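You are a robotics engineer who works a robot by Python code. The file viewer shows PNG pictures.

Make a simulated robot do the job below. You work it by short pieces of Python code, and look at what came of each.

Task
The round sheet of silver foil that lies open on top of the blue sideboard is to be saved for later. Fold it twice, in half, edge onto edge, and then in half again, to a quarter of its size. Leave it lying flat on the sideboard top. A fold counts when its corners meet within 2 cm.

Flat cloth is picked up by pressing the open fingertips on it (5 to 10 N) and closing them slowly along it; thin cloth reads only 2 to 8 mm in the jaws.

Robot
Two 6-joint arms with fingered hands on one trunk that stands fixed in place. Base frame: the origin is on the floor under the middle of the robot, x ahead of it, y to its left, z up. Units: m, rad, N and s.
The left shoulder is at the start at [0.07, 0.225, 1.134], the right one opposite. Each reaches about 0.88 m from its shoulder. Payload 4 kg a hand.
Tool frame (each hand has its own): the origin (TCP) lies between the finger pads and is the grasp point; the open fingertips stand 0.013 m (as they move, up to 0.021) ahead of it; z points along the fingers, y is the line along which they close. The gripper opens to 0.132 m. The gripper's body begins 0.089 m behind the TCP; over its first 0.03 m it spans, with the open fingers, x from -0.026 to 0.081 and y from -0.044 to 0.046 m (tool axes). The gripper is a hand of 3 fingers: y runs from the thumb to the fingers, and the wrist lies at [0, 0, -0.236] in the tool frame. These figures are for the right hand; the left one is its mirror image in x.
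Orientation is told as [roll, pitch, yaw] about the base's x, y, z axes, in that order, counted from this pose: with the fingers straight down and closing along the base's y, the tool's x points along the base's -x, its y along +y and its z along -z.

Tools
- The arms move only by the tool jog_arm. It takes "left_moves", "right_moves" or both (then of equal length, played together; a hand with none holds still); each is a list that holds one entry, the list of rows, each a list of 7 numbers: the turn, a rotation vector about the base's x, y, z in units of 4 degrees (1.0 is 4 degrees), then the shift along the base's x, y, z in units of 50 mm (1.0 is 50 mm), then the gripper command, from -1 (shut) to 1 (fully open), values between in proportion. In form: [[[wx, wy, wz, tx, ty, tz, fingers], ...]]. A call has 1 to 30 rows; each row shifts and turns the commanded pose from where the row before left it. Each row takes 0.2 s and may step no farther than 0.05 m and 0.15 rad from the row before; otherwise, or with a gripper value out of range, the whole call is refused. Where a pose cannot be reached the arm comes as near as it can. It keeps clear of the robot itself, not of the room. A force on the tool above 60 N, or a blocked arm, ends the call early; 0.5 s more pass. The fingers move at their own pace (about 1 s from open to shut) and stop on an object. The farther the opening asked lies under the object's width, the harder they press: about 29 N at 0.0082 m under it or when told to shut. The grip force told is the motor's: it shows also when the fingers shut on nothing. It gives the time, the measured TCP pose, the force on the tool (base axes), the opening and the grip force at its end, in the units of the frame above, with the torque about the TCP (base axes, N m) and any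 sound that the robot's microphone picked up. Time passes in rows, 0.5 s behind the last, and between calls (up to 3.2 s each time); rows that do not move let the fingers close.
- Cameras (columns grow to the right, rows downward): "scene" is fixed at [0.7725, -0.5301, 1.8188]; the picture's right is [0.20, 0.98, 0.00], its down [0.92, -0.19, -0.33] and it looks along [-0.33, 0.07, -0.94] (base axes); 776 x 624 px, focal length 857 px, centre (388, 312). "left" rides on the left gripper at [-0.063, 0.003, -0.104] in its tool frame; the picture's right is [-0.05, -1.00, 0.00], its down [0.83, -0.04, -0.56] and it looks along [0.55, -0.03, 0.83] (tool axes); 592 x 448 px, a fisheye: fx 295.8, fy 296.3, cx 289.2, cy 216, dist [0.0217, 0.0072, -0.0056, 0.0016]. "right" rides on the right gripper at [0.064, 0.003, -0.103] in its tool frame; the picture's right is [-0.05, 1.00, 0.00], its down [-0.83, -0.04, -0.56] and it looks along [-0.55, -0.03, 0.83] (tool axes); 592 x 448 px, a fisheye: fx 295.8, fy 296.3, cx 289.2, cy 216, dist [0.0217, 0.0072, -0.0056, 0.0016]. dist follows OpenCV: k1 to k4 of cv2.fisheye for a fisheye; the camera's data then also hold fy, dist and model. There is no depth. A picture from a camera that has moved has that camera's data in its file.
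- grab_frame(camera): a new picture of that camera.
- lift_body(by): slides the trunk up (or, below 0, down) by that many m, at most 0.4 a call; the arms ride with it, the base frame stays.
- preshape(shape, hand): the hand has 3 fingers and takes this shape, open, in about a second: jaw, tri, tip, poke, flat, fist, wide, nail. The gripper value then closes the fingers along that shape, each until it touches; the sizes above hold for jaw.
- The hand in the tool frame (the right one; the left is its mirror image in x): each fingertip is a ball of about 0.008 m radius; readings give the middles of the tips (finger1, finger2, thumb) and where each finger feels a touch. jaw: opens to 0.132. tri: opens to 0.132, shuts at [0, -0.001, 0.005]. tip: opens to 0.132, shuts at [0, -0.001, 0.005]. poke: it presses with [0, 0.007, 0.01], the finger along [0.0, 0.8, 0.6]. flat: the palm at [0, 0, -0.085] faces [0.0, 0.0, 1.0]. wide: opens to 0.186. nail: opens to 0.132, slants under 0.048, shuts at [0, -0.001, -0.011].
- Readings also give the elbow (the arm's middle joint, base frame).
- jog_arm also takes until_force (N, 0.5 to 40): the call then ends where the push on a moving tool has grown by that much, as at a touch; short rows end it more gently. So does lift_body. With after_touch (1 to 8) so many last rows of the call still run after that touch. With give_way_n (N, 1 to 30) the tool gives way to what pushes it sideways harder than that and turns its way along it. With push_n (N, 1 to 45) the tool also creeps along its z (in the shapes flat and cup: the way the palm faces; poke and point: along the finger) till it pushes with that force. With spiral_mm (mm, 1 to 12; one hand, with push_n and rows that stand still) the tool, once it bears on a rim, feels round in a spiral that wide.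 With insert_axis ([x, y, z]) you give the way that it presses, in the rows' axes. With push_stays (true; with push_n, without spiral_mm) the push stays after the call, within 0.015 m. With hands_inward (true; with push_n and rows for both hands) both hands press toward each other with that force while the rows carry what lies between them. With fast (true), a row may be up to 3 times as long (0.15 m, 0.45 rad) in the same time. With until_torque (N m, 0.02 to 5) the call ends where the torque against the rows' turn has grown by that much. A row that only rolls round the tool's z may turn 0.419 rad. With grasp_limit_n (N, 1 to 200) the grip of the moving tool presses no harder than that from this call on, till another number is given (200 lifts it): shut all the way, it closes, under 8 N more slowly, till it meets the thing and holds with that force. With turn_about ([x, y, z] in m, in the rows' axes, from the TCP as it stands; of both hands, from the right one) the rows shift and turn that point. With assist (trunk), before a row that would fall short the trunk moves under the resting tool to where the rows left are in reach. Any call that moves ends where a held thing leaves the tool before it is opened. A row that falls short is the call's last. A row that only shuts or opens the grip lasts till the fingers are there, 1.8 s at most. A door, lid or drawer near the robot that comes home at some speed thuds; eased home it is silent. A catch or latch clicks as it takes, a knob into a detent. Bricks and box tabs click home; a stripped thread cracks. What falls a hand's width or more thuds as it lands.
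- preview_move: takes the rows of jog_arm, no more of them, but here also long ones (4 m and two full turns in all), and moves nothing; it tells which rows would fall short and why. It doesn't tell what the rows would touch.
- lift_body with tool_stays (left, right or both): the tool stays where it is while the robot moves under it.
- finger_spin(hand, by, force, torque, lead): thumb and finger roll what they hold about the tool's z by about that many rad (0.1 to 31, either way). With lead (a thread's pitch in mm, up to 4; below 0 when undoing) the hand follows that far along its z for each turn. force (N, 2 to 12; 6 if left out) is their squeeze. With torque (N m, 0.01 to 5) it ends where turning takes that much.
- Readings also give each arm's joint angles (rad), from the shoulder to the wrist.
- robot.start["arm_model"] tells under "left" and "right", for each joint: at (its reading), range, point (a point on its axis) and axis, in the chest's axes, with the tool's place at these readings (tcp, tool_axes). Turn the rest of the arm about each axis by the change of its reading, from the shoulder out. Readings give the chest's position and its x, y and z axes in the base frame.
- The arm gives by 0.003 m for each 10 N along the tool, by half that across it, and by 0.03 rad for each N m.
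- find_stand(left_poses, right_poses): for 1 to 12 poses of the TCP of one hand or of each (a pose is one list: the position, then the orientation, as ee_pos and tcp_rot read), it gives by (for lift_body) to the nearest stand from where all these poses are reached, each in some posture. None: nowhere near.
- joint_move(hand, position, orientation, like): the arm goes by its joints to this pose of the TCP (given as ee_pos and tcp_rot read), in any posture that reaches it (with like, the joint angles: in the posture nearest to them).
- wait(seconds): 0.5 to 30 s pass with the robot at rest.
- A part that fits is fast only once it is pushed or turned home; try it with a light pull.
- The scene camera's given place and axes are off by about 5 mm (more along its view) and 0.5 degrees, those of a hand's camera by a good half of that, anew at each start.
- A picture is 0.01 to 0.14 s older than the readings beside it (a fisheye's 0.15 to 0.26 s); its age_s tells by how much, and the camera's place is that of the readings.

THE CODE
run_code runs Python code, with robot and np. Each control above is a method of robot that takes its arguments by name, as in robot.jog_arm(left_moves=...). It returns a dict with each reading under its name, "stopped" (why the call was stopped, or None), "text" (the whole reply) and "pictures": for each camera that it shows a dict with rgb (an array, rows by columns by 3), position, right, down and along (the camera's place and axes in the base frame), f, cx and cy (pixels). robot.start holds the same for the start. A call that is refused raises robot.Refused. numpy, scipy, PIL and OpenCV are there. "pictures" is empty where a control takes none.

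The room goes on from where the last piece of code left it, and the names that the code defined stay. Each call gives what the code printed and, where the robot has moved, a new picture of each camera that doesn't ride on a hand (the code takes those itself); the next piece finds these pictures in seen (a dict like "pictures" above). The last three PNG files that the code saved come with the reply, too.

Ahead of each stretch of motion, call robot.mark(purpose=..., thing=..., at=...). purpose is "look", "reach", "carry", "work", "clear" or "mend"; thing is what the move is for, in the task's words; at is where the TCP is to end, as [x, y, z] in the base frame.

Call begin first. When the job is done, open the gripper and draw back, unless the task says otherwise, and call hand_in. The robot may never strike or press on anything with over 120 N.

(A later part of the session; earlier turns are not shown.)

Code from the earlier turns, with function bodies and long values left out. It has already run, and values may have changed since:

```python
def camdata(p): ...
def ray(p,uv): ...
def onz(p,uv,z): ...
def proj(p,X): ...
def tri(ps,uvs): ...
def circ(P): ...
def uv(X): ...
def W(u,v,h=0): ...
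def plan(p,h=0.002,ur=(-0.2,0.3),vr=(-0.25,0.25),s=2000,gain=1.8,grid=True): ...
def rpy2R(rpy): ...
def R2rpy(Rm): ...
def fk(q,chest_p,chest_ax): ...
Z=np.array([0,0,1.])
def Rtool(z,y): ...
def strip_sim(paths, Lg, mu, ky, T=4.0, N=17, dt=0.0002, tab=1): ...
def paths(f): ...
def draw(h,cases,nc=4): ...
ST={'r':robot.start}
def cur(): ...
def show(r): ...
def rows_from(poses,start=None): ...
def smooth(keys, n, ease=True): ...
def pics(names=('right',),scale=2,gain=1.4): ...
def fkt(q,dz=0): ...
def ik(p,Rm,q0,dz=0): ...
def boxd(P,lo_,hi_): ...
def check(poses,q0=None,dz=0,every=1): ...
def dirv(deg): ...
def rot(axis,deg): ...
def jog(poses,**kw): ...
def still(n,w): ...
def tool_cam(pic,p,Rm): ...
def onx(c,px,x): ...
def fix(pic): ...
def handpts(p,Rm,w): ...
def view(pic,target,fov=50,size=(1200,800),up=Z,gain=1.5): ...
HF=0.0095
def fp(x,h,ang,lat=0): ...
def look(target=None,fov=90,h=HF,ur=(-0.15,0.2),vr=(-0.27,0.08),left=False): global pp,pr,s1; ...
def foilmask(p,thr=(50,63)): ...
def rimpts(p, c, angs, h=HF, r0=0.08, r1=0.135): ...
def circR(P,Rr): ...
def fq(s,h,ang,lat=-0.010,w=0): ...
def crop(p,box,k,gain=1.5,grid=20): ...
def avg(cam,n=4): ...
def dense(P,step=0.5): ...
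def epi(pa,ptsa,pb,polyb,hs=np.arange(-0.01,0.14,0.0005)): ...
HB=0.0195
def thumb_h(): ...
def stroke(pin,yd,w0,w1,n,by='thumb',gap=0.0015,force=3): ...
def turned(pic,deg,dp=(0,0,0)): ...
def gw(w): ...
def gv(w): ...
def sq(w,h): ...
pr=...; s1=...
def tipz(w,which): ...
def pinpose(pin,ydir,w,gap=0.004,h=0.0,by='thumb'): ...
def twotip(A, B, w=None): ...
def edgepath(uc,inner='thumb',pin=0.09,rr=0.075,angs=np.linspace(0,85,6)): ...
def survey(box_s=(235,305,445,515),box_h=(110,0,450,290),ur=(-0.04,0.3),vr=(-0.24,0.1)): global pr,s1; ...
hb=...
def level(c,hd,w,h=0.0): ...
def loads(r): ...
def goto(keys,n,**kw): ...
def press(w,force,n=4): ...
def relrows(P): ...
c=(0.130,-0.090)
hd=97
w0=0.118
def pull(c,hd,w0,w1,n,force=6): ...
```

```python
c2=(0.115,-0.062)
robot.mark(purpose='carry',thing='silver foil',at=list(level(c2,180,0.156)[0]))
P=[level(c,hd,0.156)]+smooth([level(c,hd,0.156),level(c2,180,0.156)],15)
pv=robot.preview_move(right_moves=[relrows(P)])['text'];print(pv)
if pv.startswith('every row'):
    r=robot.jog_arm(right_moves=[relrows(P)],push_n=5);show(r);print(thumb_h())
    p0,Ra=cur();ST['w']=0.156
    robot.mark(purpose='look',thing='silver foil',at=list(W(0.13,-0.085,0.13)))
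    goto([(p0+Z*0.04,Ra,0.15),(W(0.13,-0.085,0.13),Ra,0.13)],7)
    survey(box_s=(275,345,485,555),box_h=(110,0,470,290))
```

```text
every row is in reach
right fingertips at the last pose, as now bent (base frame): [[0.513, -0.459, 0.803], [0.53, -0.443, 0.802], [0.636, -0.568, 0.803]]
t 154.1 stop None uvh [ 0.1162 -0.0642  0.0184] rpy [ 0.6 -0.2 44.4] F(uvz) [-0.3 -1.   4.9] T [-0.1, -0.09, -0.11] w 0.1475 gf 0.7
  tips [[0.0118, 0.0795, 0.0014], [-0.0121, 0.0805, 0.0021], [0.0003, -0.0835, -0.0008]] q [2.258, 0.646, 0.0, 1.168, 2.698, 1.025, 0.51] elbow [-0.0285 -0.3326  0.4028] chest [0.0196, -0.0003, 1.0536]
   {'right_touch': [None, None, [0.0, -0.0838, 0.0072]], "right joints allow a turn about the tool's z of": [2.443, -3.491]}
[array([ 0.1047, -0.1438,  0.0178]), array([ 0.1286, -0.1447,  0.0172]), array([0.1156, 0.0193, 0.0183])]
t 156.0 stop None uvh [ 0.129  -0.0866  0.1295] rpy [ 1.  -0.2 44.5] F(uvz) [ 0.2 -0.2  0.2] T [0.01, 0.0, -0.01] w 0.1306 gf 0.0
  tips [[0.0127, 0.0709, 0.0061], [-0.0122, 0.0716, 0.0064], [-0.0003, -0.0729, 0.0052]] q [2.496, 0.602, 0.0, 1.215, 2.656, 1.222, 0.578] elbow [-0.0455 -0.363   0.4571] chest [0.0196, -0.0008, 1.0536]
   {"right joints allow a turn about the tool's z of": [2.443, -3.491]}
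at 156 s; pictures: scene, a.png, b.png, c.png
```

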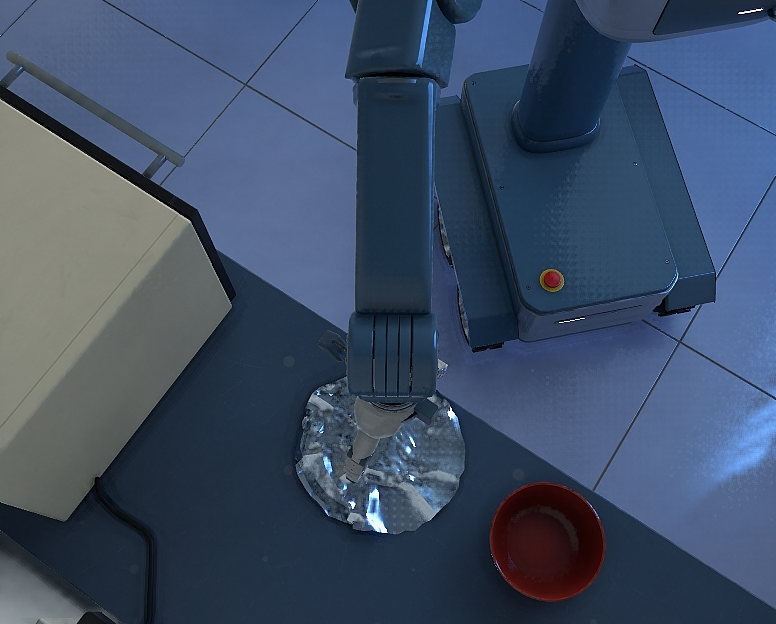

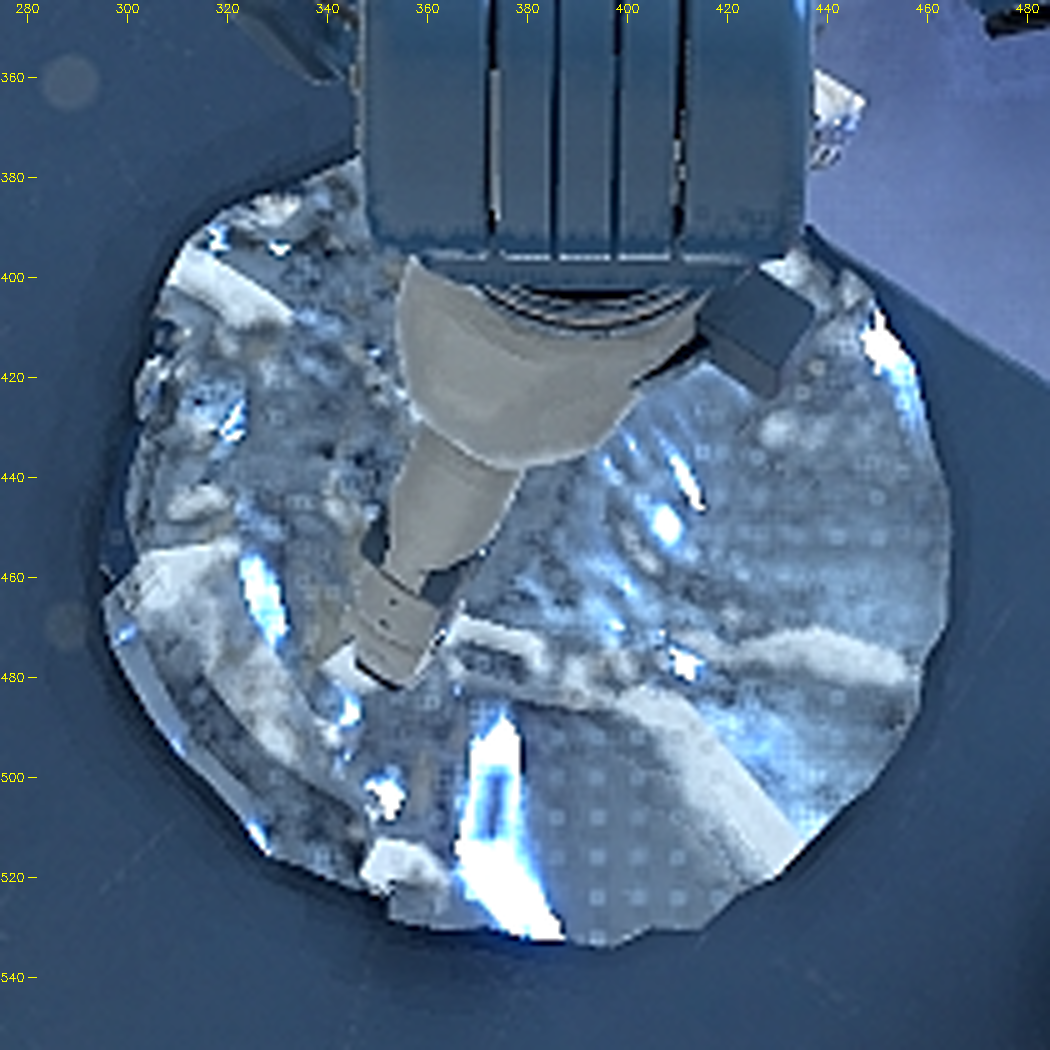

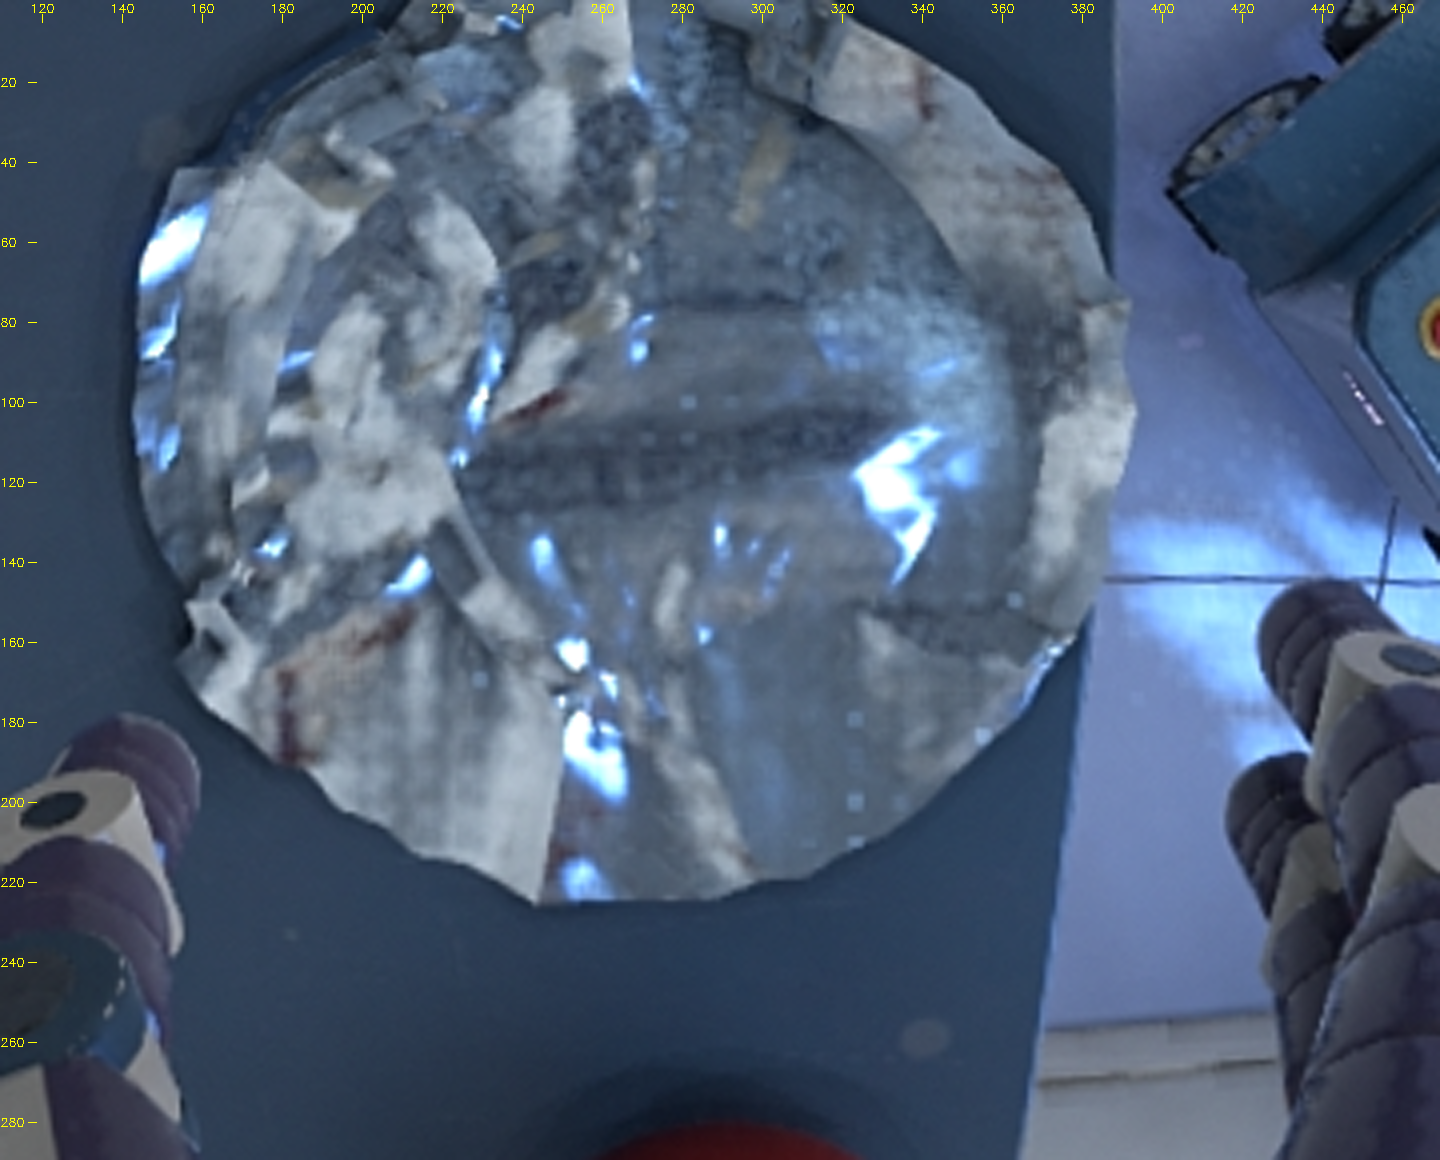

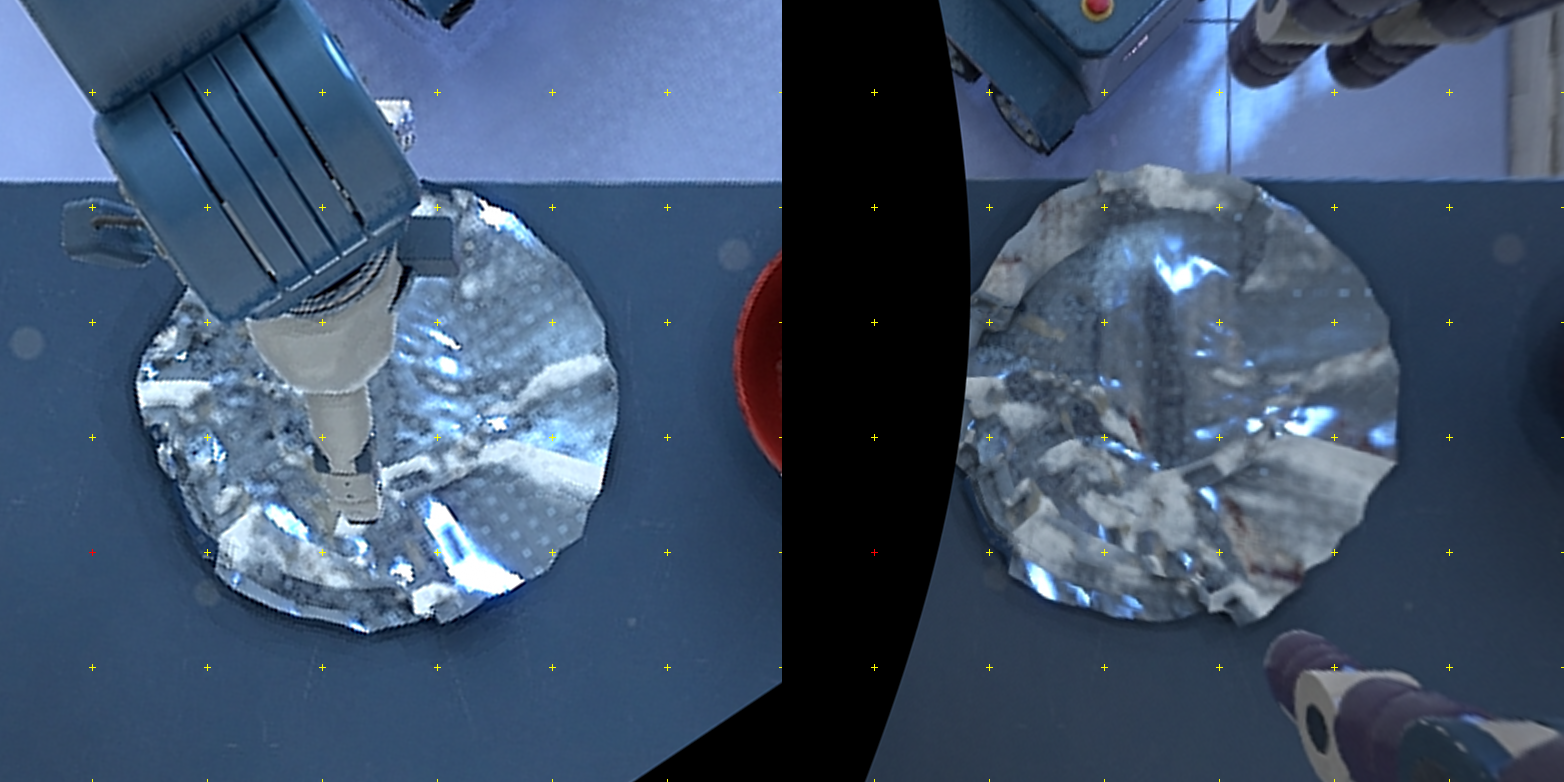

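```python
import inspect
from PIL import Image
p=robot.grab_frame(camera='scene')
Image.fromarray(p['pictures']['scene']['rgb']).save('scene.png')
p=robot.grab_frame(camera='right')
Image.fromarray(p['pictures']['right']['rgb']).save('right.png')
print(p['text'])
```

```text
taken
at 156 s; pictures: scene.png, right.png
```

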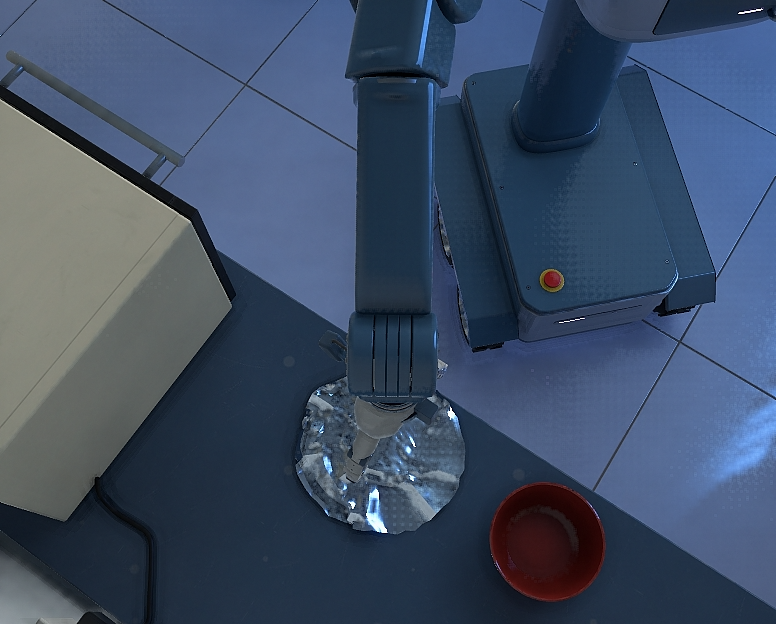

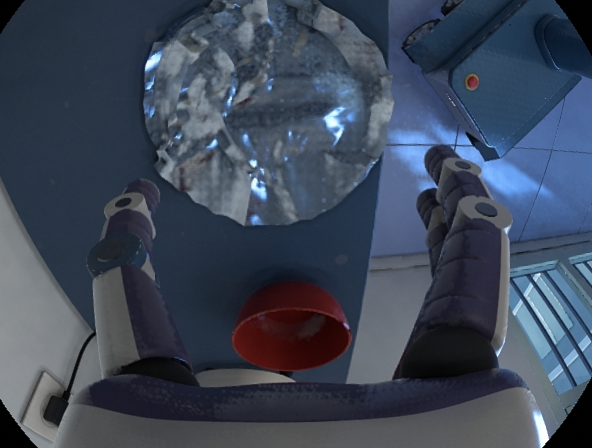

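```python
survey()
```

```text
at 156 s; pictures: a.png, b.png, c.png
```

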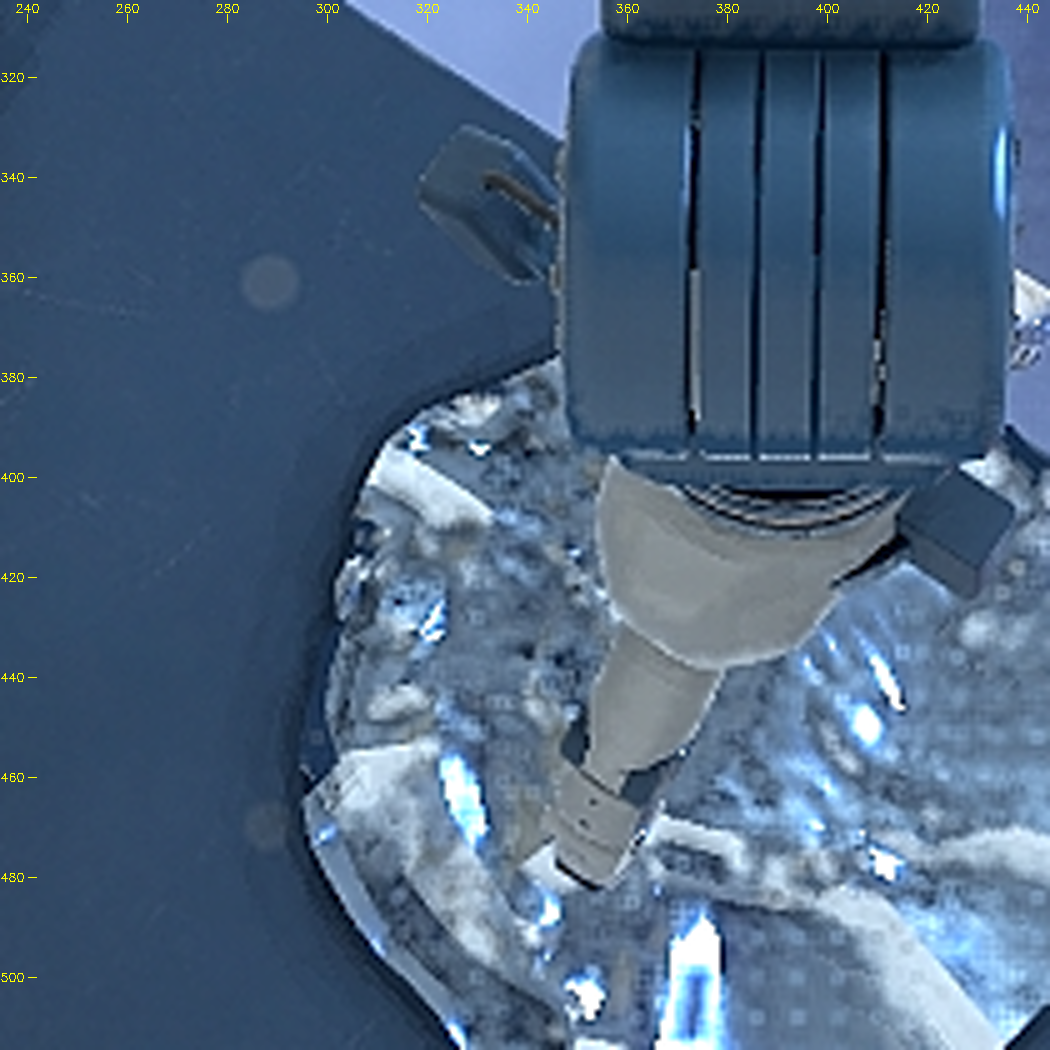

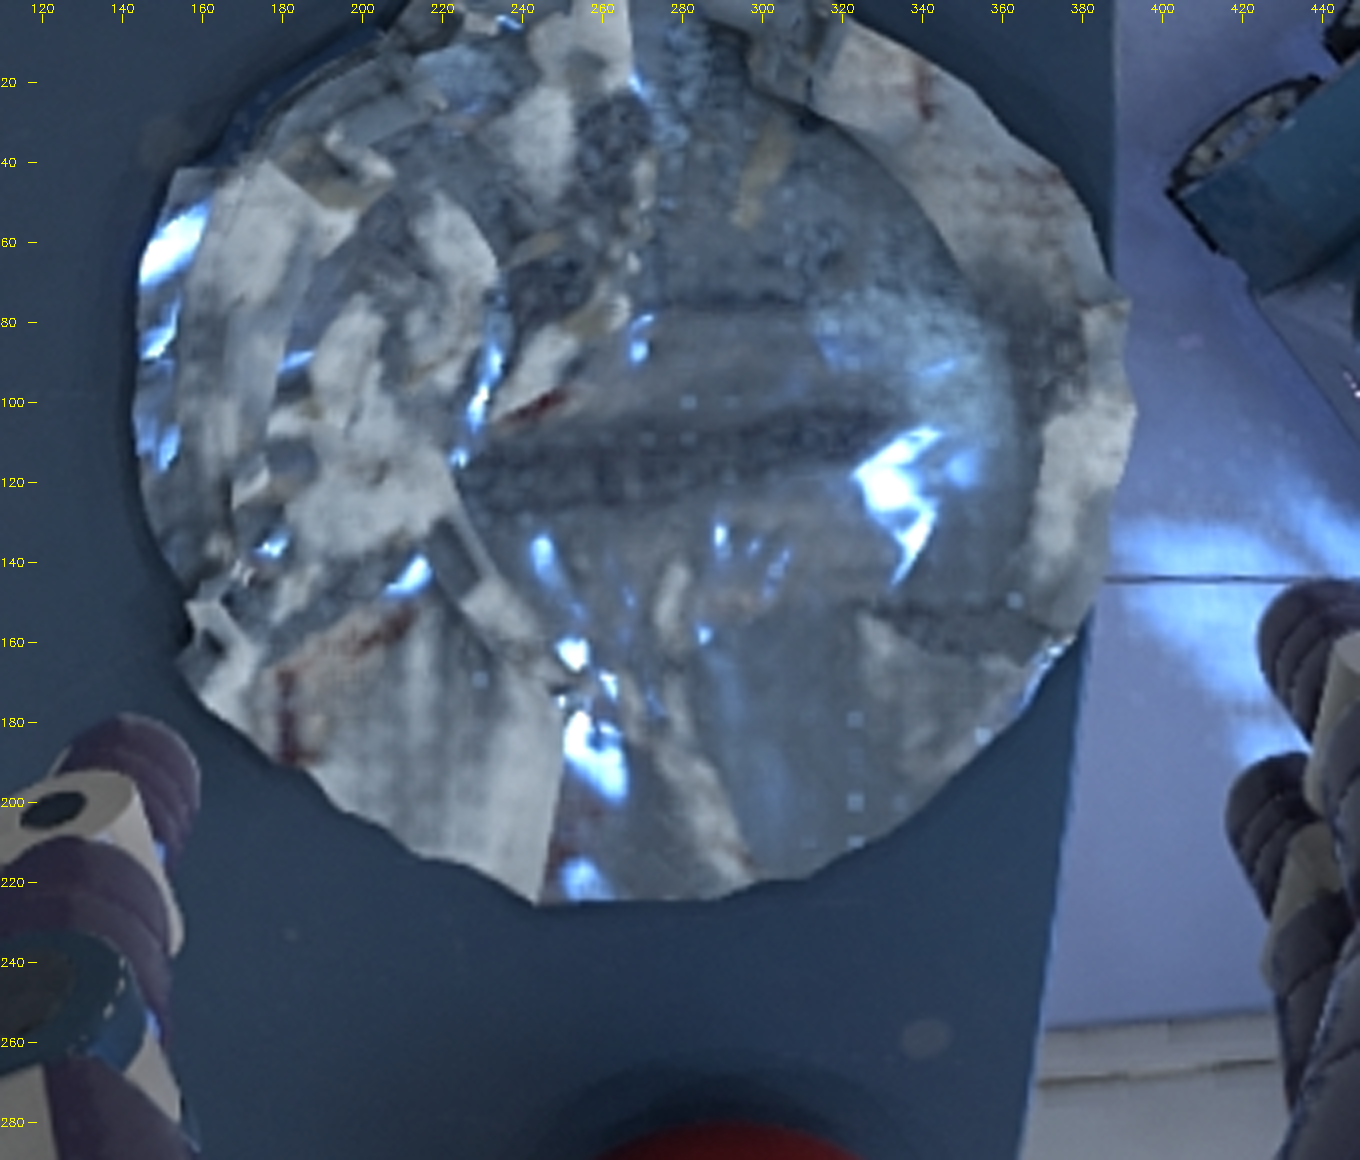

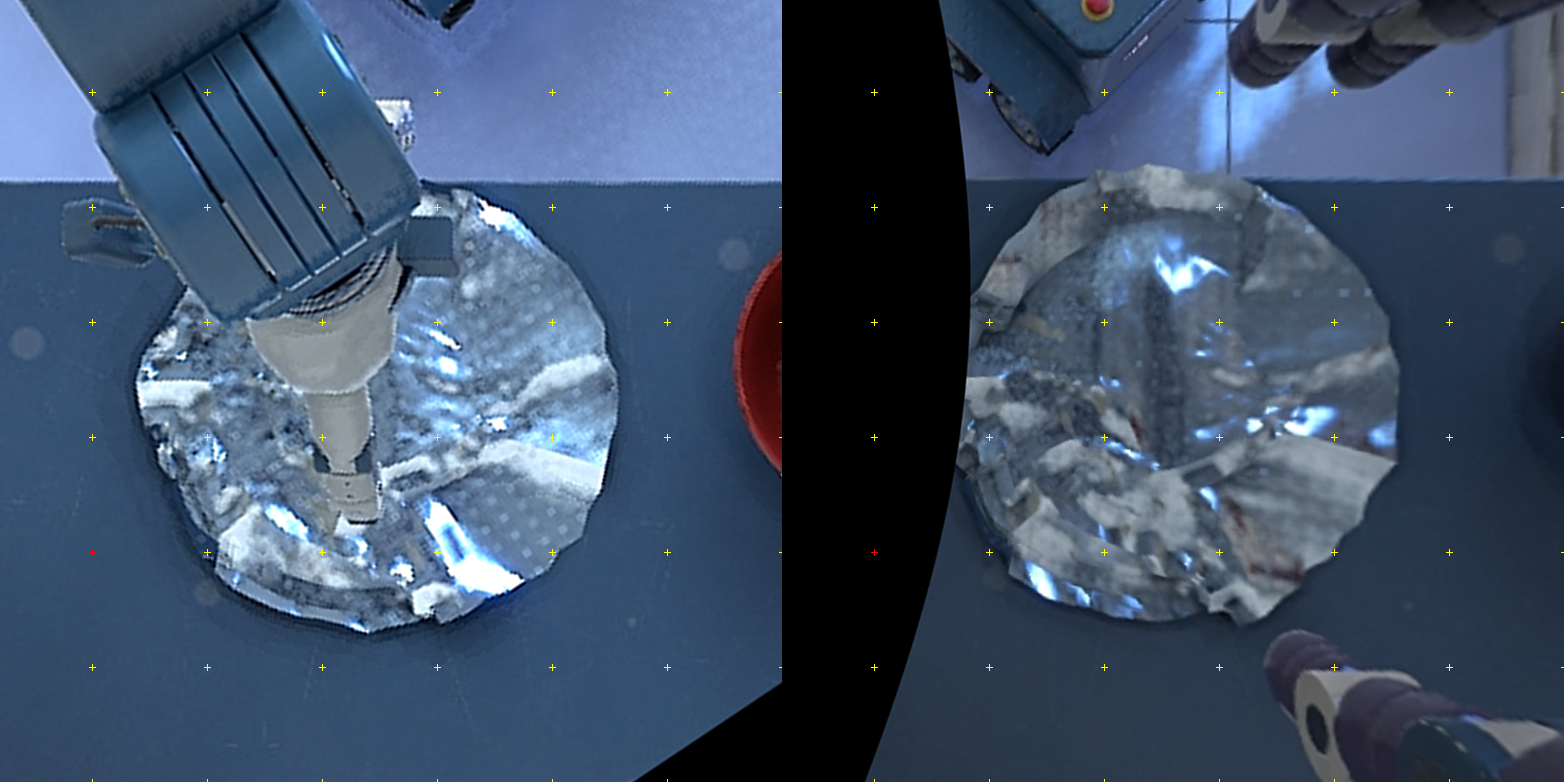

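```python
cc=np.array([0.123,-0.062]);hd=138
d2=lambda a:np.array([np.sin(np.radians(a)),np.cos(np.radians(a))])
th=cc+0.08*d2(hd+180);w=0.125;c=th+(w/2+0.009)*d2(hd)
k=level(c,hd,w,0.028)
robot.mark(purpose='mend',thing='wrinkled rim of the silver foil',at=list(level(c,hd,w)[0]))
r=goto([k],7)
print(thumb_h())
s1=avg('scene',2);pr=fix(avg('right',2))
Image.fromarray(crop(s1,(255,345,485,555),5)).save('a.png')
Image.fromarray(crop(pr,(0,40,592,400),2.5,1.3)).save('b.png')
```

```text
t 157.9 stop None uvh [ 0.1174 -0.0549  0.0504] rpy [0.  0.5 2.3] F(uvz) [0.1 0.1 0.1] T [-0.01, -0.03, -0.02] w 0.126 gf 0.0
  tips [[0.0125, 0.0708, 0.0056], [-0.0114, 0.0702, 0.0049], [0.0004, -0.0718, 0.0032]] q [2.288, 0.63, 0.0, 1.11, 2.702, 1.107, 1.232] elbow [-0.026  -0.3342  0.4149] chest [0.0198, -0.001, 1.0536]
   {"right joints allow a turn about the tool's z of": [1.745, -4.189]}
[array([ 0.1558, -0.1157,  0.0449]), array([ 0.173 , -0.0991,  0.0454]), array([ 0.0687, -0.0021,  0.0472])]
at 158 s; pictures: scene, a.png, b.png
```

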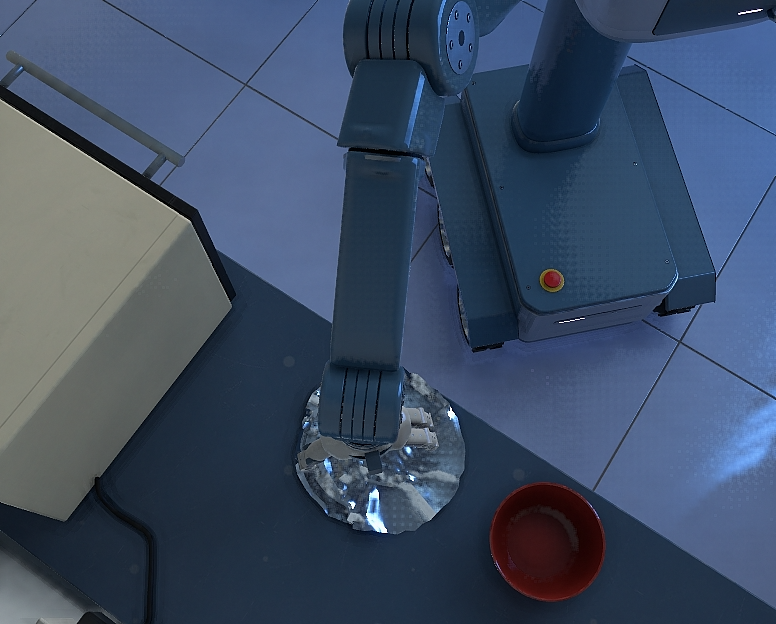

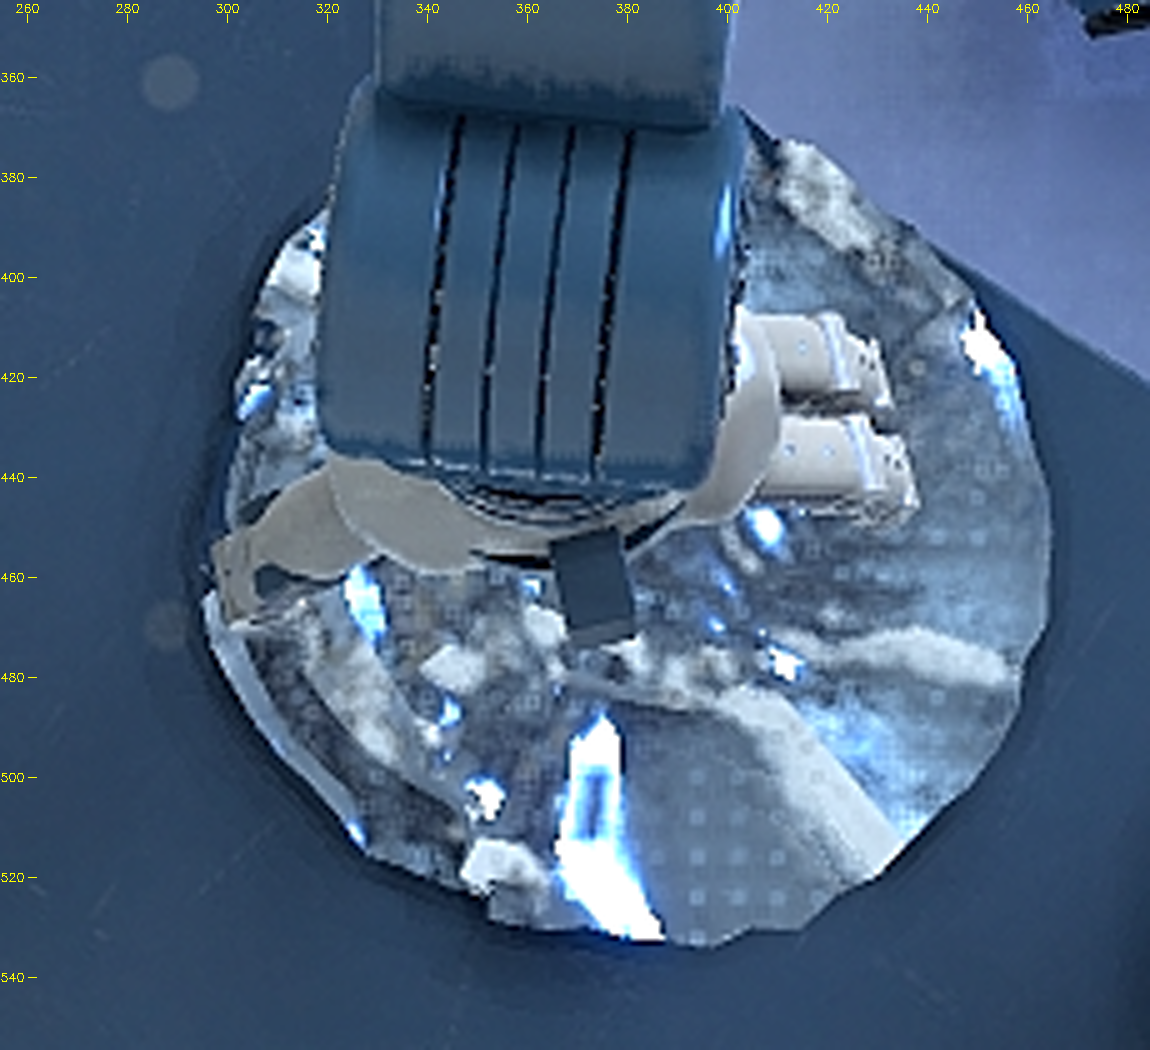

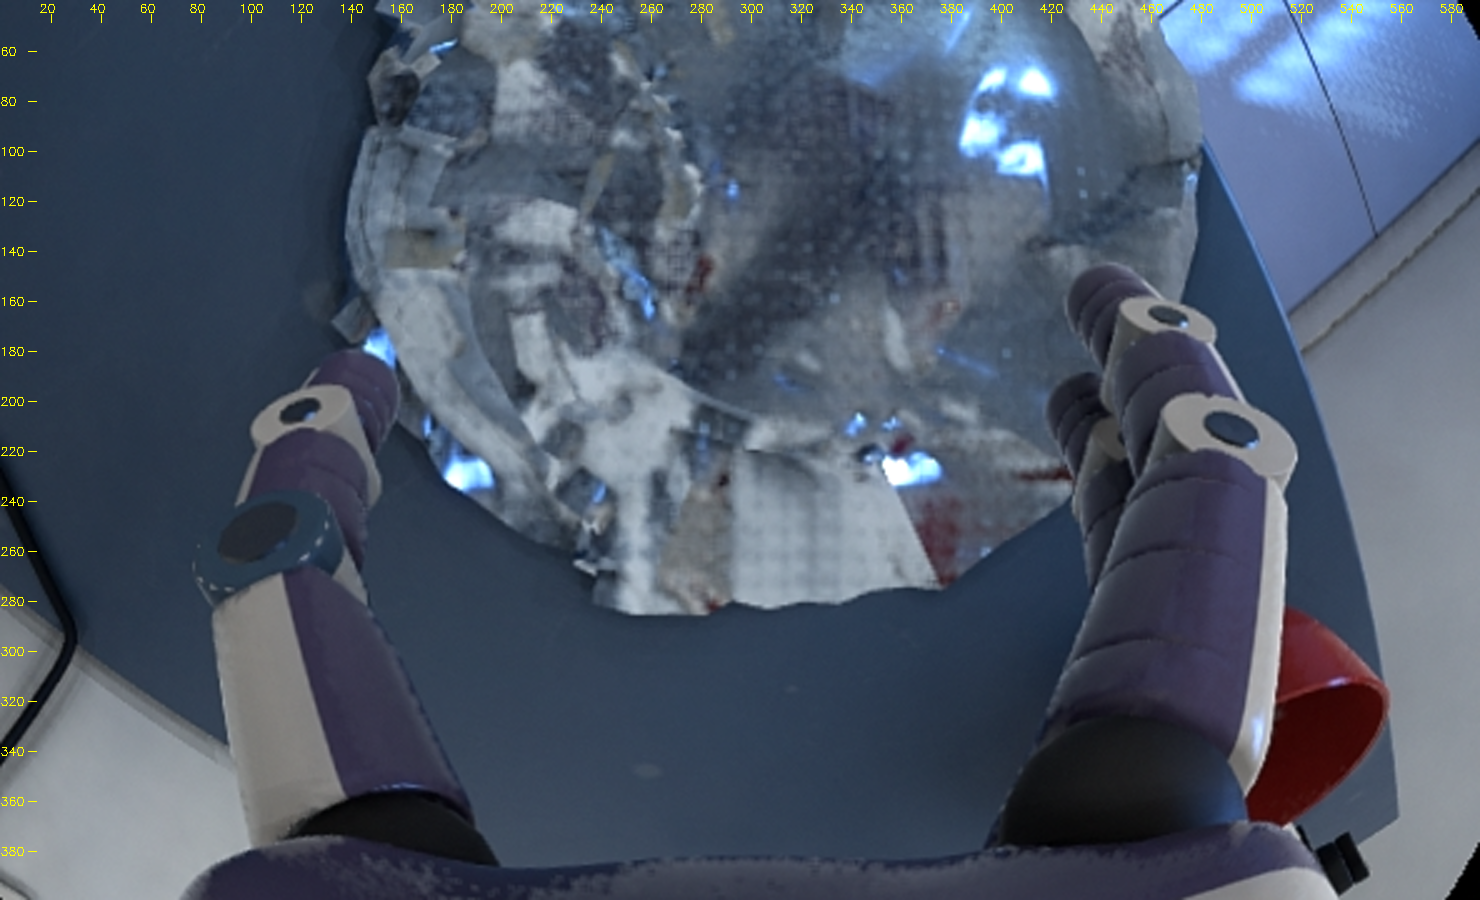

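```python
pr=fix(avg('right',4))
Image.fromarray(crop(pr,(110,0,290,280),5,1.5)).save('b.png')
Image.fromarray(np.hstack([plan(s1,h=HF,ur=(-0.02,0.26),vr=(-0.19,0.07),s=2800,gain=1.6),plan(pr,h=HF,ur=(-0.02,0.26),vr=(-0.19,0.07),s=2800,gain=1.3)])).save('c.png')
print(uv(np.array(pr['position'])))
```

```text
[[ 0.0754 -0.0933  0.1534]]
at 158 s; pictures: b.png, c.png
```

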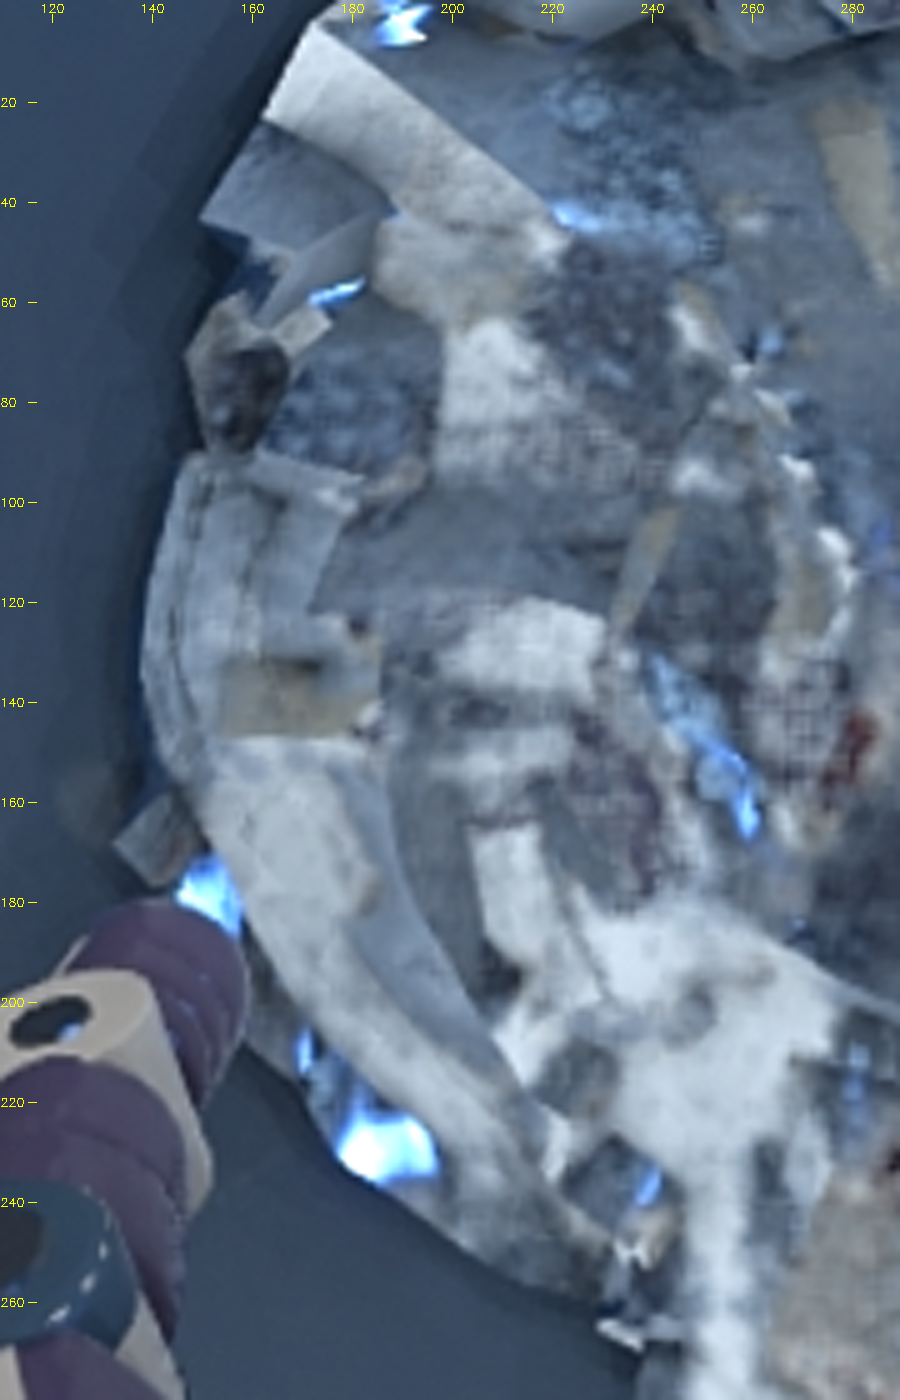

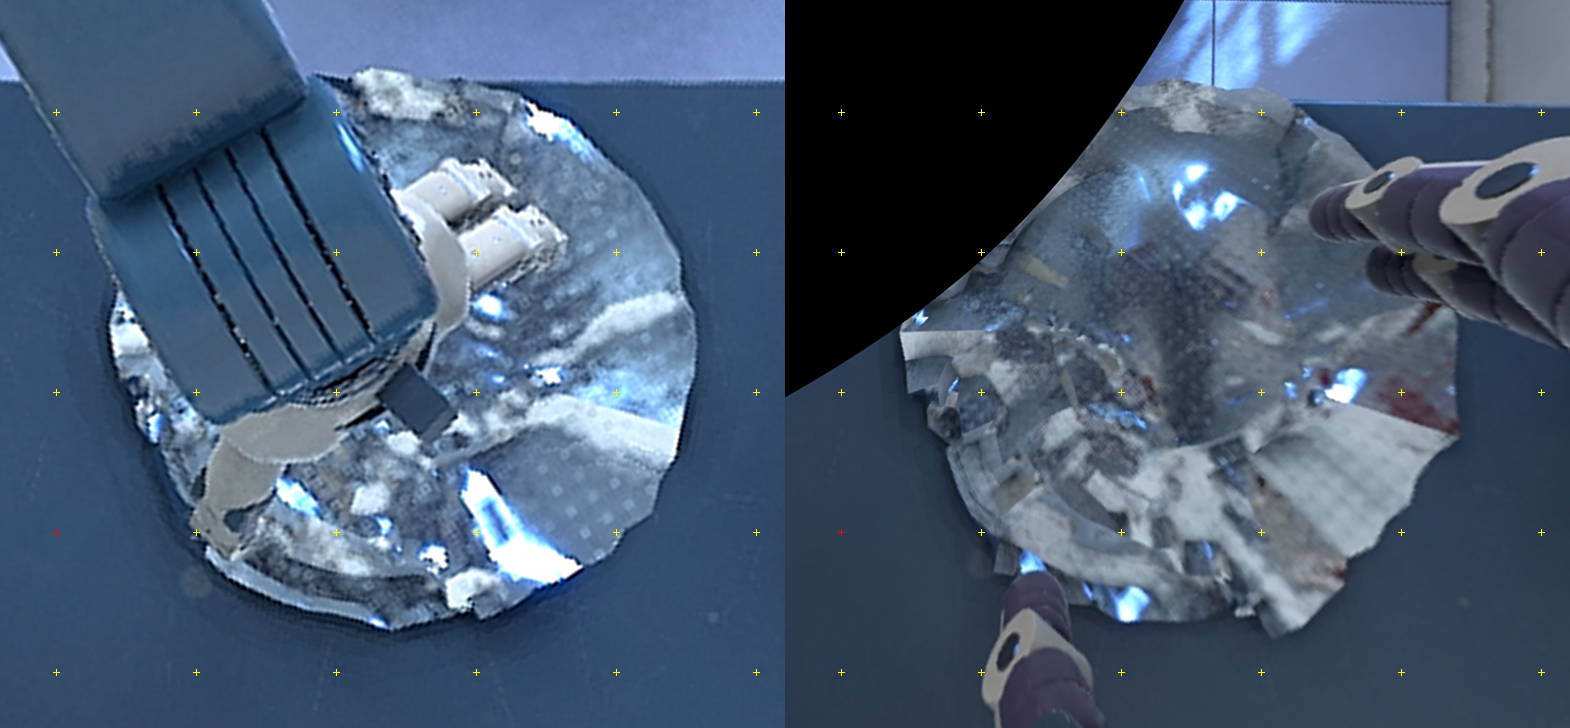

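```python
r=goto([level(c,hd,w,0.006)],3)
r=press(w,7,4)
c1=c+0.02*d2(hd);w1=0.147
P=[level(c+(c1-c)*t,hd,w+(w1-w)*t) for t in np.linspace(0,1,7)]
r=robot.jog_arm(right_moves=[relrows(P)+still(1,w1)],push_n=7);show(r);ST['w']=w1
print('  balls',thumb_h(),'load',np.round(loads(r),2))
s1=avg('scene',2);pr=fix(avg('right',2))
Image.fromarray(crop(s1,(255,345,485,555),5)).save('a.png')
Image.fromarray(crop(pr,(0,0,592,400),2.5,1.3)).save('b.png')
```

```text
t 158.9 stop None uvh [ 0.1191 -0.054   0.0302] rpy [ 0.9 -0.2  2.9] F(uvz) [-0.1  0.7  0.1] T [0.02, 0.01, -0.02] w 0.126 gf 0.1
  tips [[0.0125, 0.0708, 0.0056], [-0.0114, 0.0702, 0.0049], [0.0004, -0.0718, 0.0032]] q [2.255, 0.641, 0.0, 1.117, 2.721, 1.058, 1.208] elbow [-0.0278 -0.3312  0.4019] chest [0.0197, -0.0009, 1.0536]
   {"right joints allow a turn about the tool's z of": [1.745, -4.189]}
t 159.9 stop None uvh [ 0.1188 -0.0547  0.0239] rpy [ 0.4 -0.3  3. ] F(uvz) [ 0.4 -0.9  4.5] T [-0.37, -0.03, -0.07] w 0.126 gf 0.0
  tips [[0.0125, 0.0708, 0.0056], [-0.0114, 0.0702, 0.0049], [-0.0004, -0.0728, 0.0043]] q [2.239, 0.637, 0.0, 1.121, 2.721, 1.037, 1.21] elbow [-0.0256 -0.3304  0.403 ] chest [0.0174, 0.001, 1.0537]
   {'left_mean force': [0.17, -0.07, -0.02], 'right_mean force': [0.02, 0.17, 1.64], "right joints allow a turn about the tool's z of": [1.745, -4.189]}
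  balls [array([ 0.1565, -0.116 ,  0.0187]), array([ 0.174 , -0.0996,  0.0196]), array([ 0.0708, -0.0001,  0.0191])] load total/fingers/thumb [ 4.5  -0.33  4.83  0.37]
t 161.9 stop None uvh [ 0.1323 -0.0701  0.0186] rpy [ 0.5 -0.5  3. ] F(uvz) [-0.  -0.1  7.5] T [-0.19, -0.01, -0.03] w 0.1514 gf 18.0
  tips [[0.0118, 0.0787, 0.0006], [-0.0123, 0.079, 0.0017], [0.0, -0.0826, -0.0019]] q [2.264, 0.62, 0.0, 1.194, 2.71, 0.995, 1.257] elbow [-0.0224 -0.334   0.4087] chest [0.0175, 0.0008, 1.0536]
   {"right joints allow a turn about the tool's z of": [1.745, -4.189]}
  balls [array([ 0.1757, -0.1368,  0.0186]), array([ 0.194 , -0.121 ,  0.0177]), array([ 0.0774, -0.0084,  0.0198])] load [7.5  2.63 4.87 0.19]
at 162 s; pictures: scene, a.png, b.png
```

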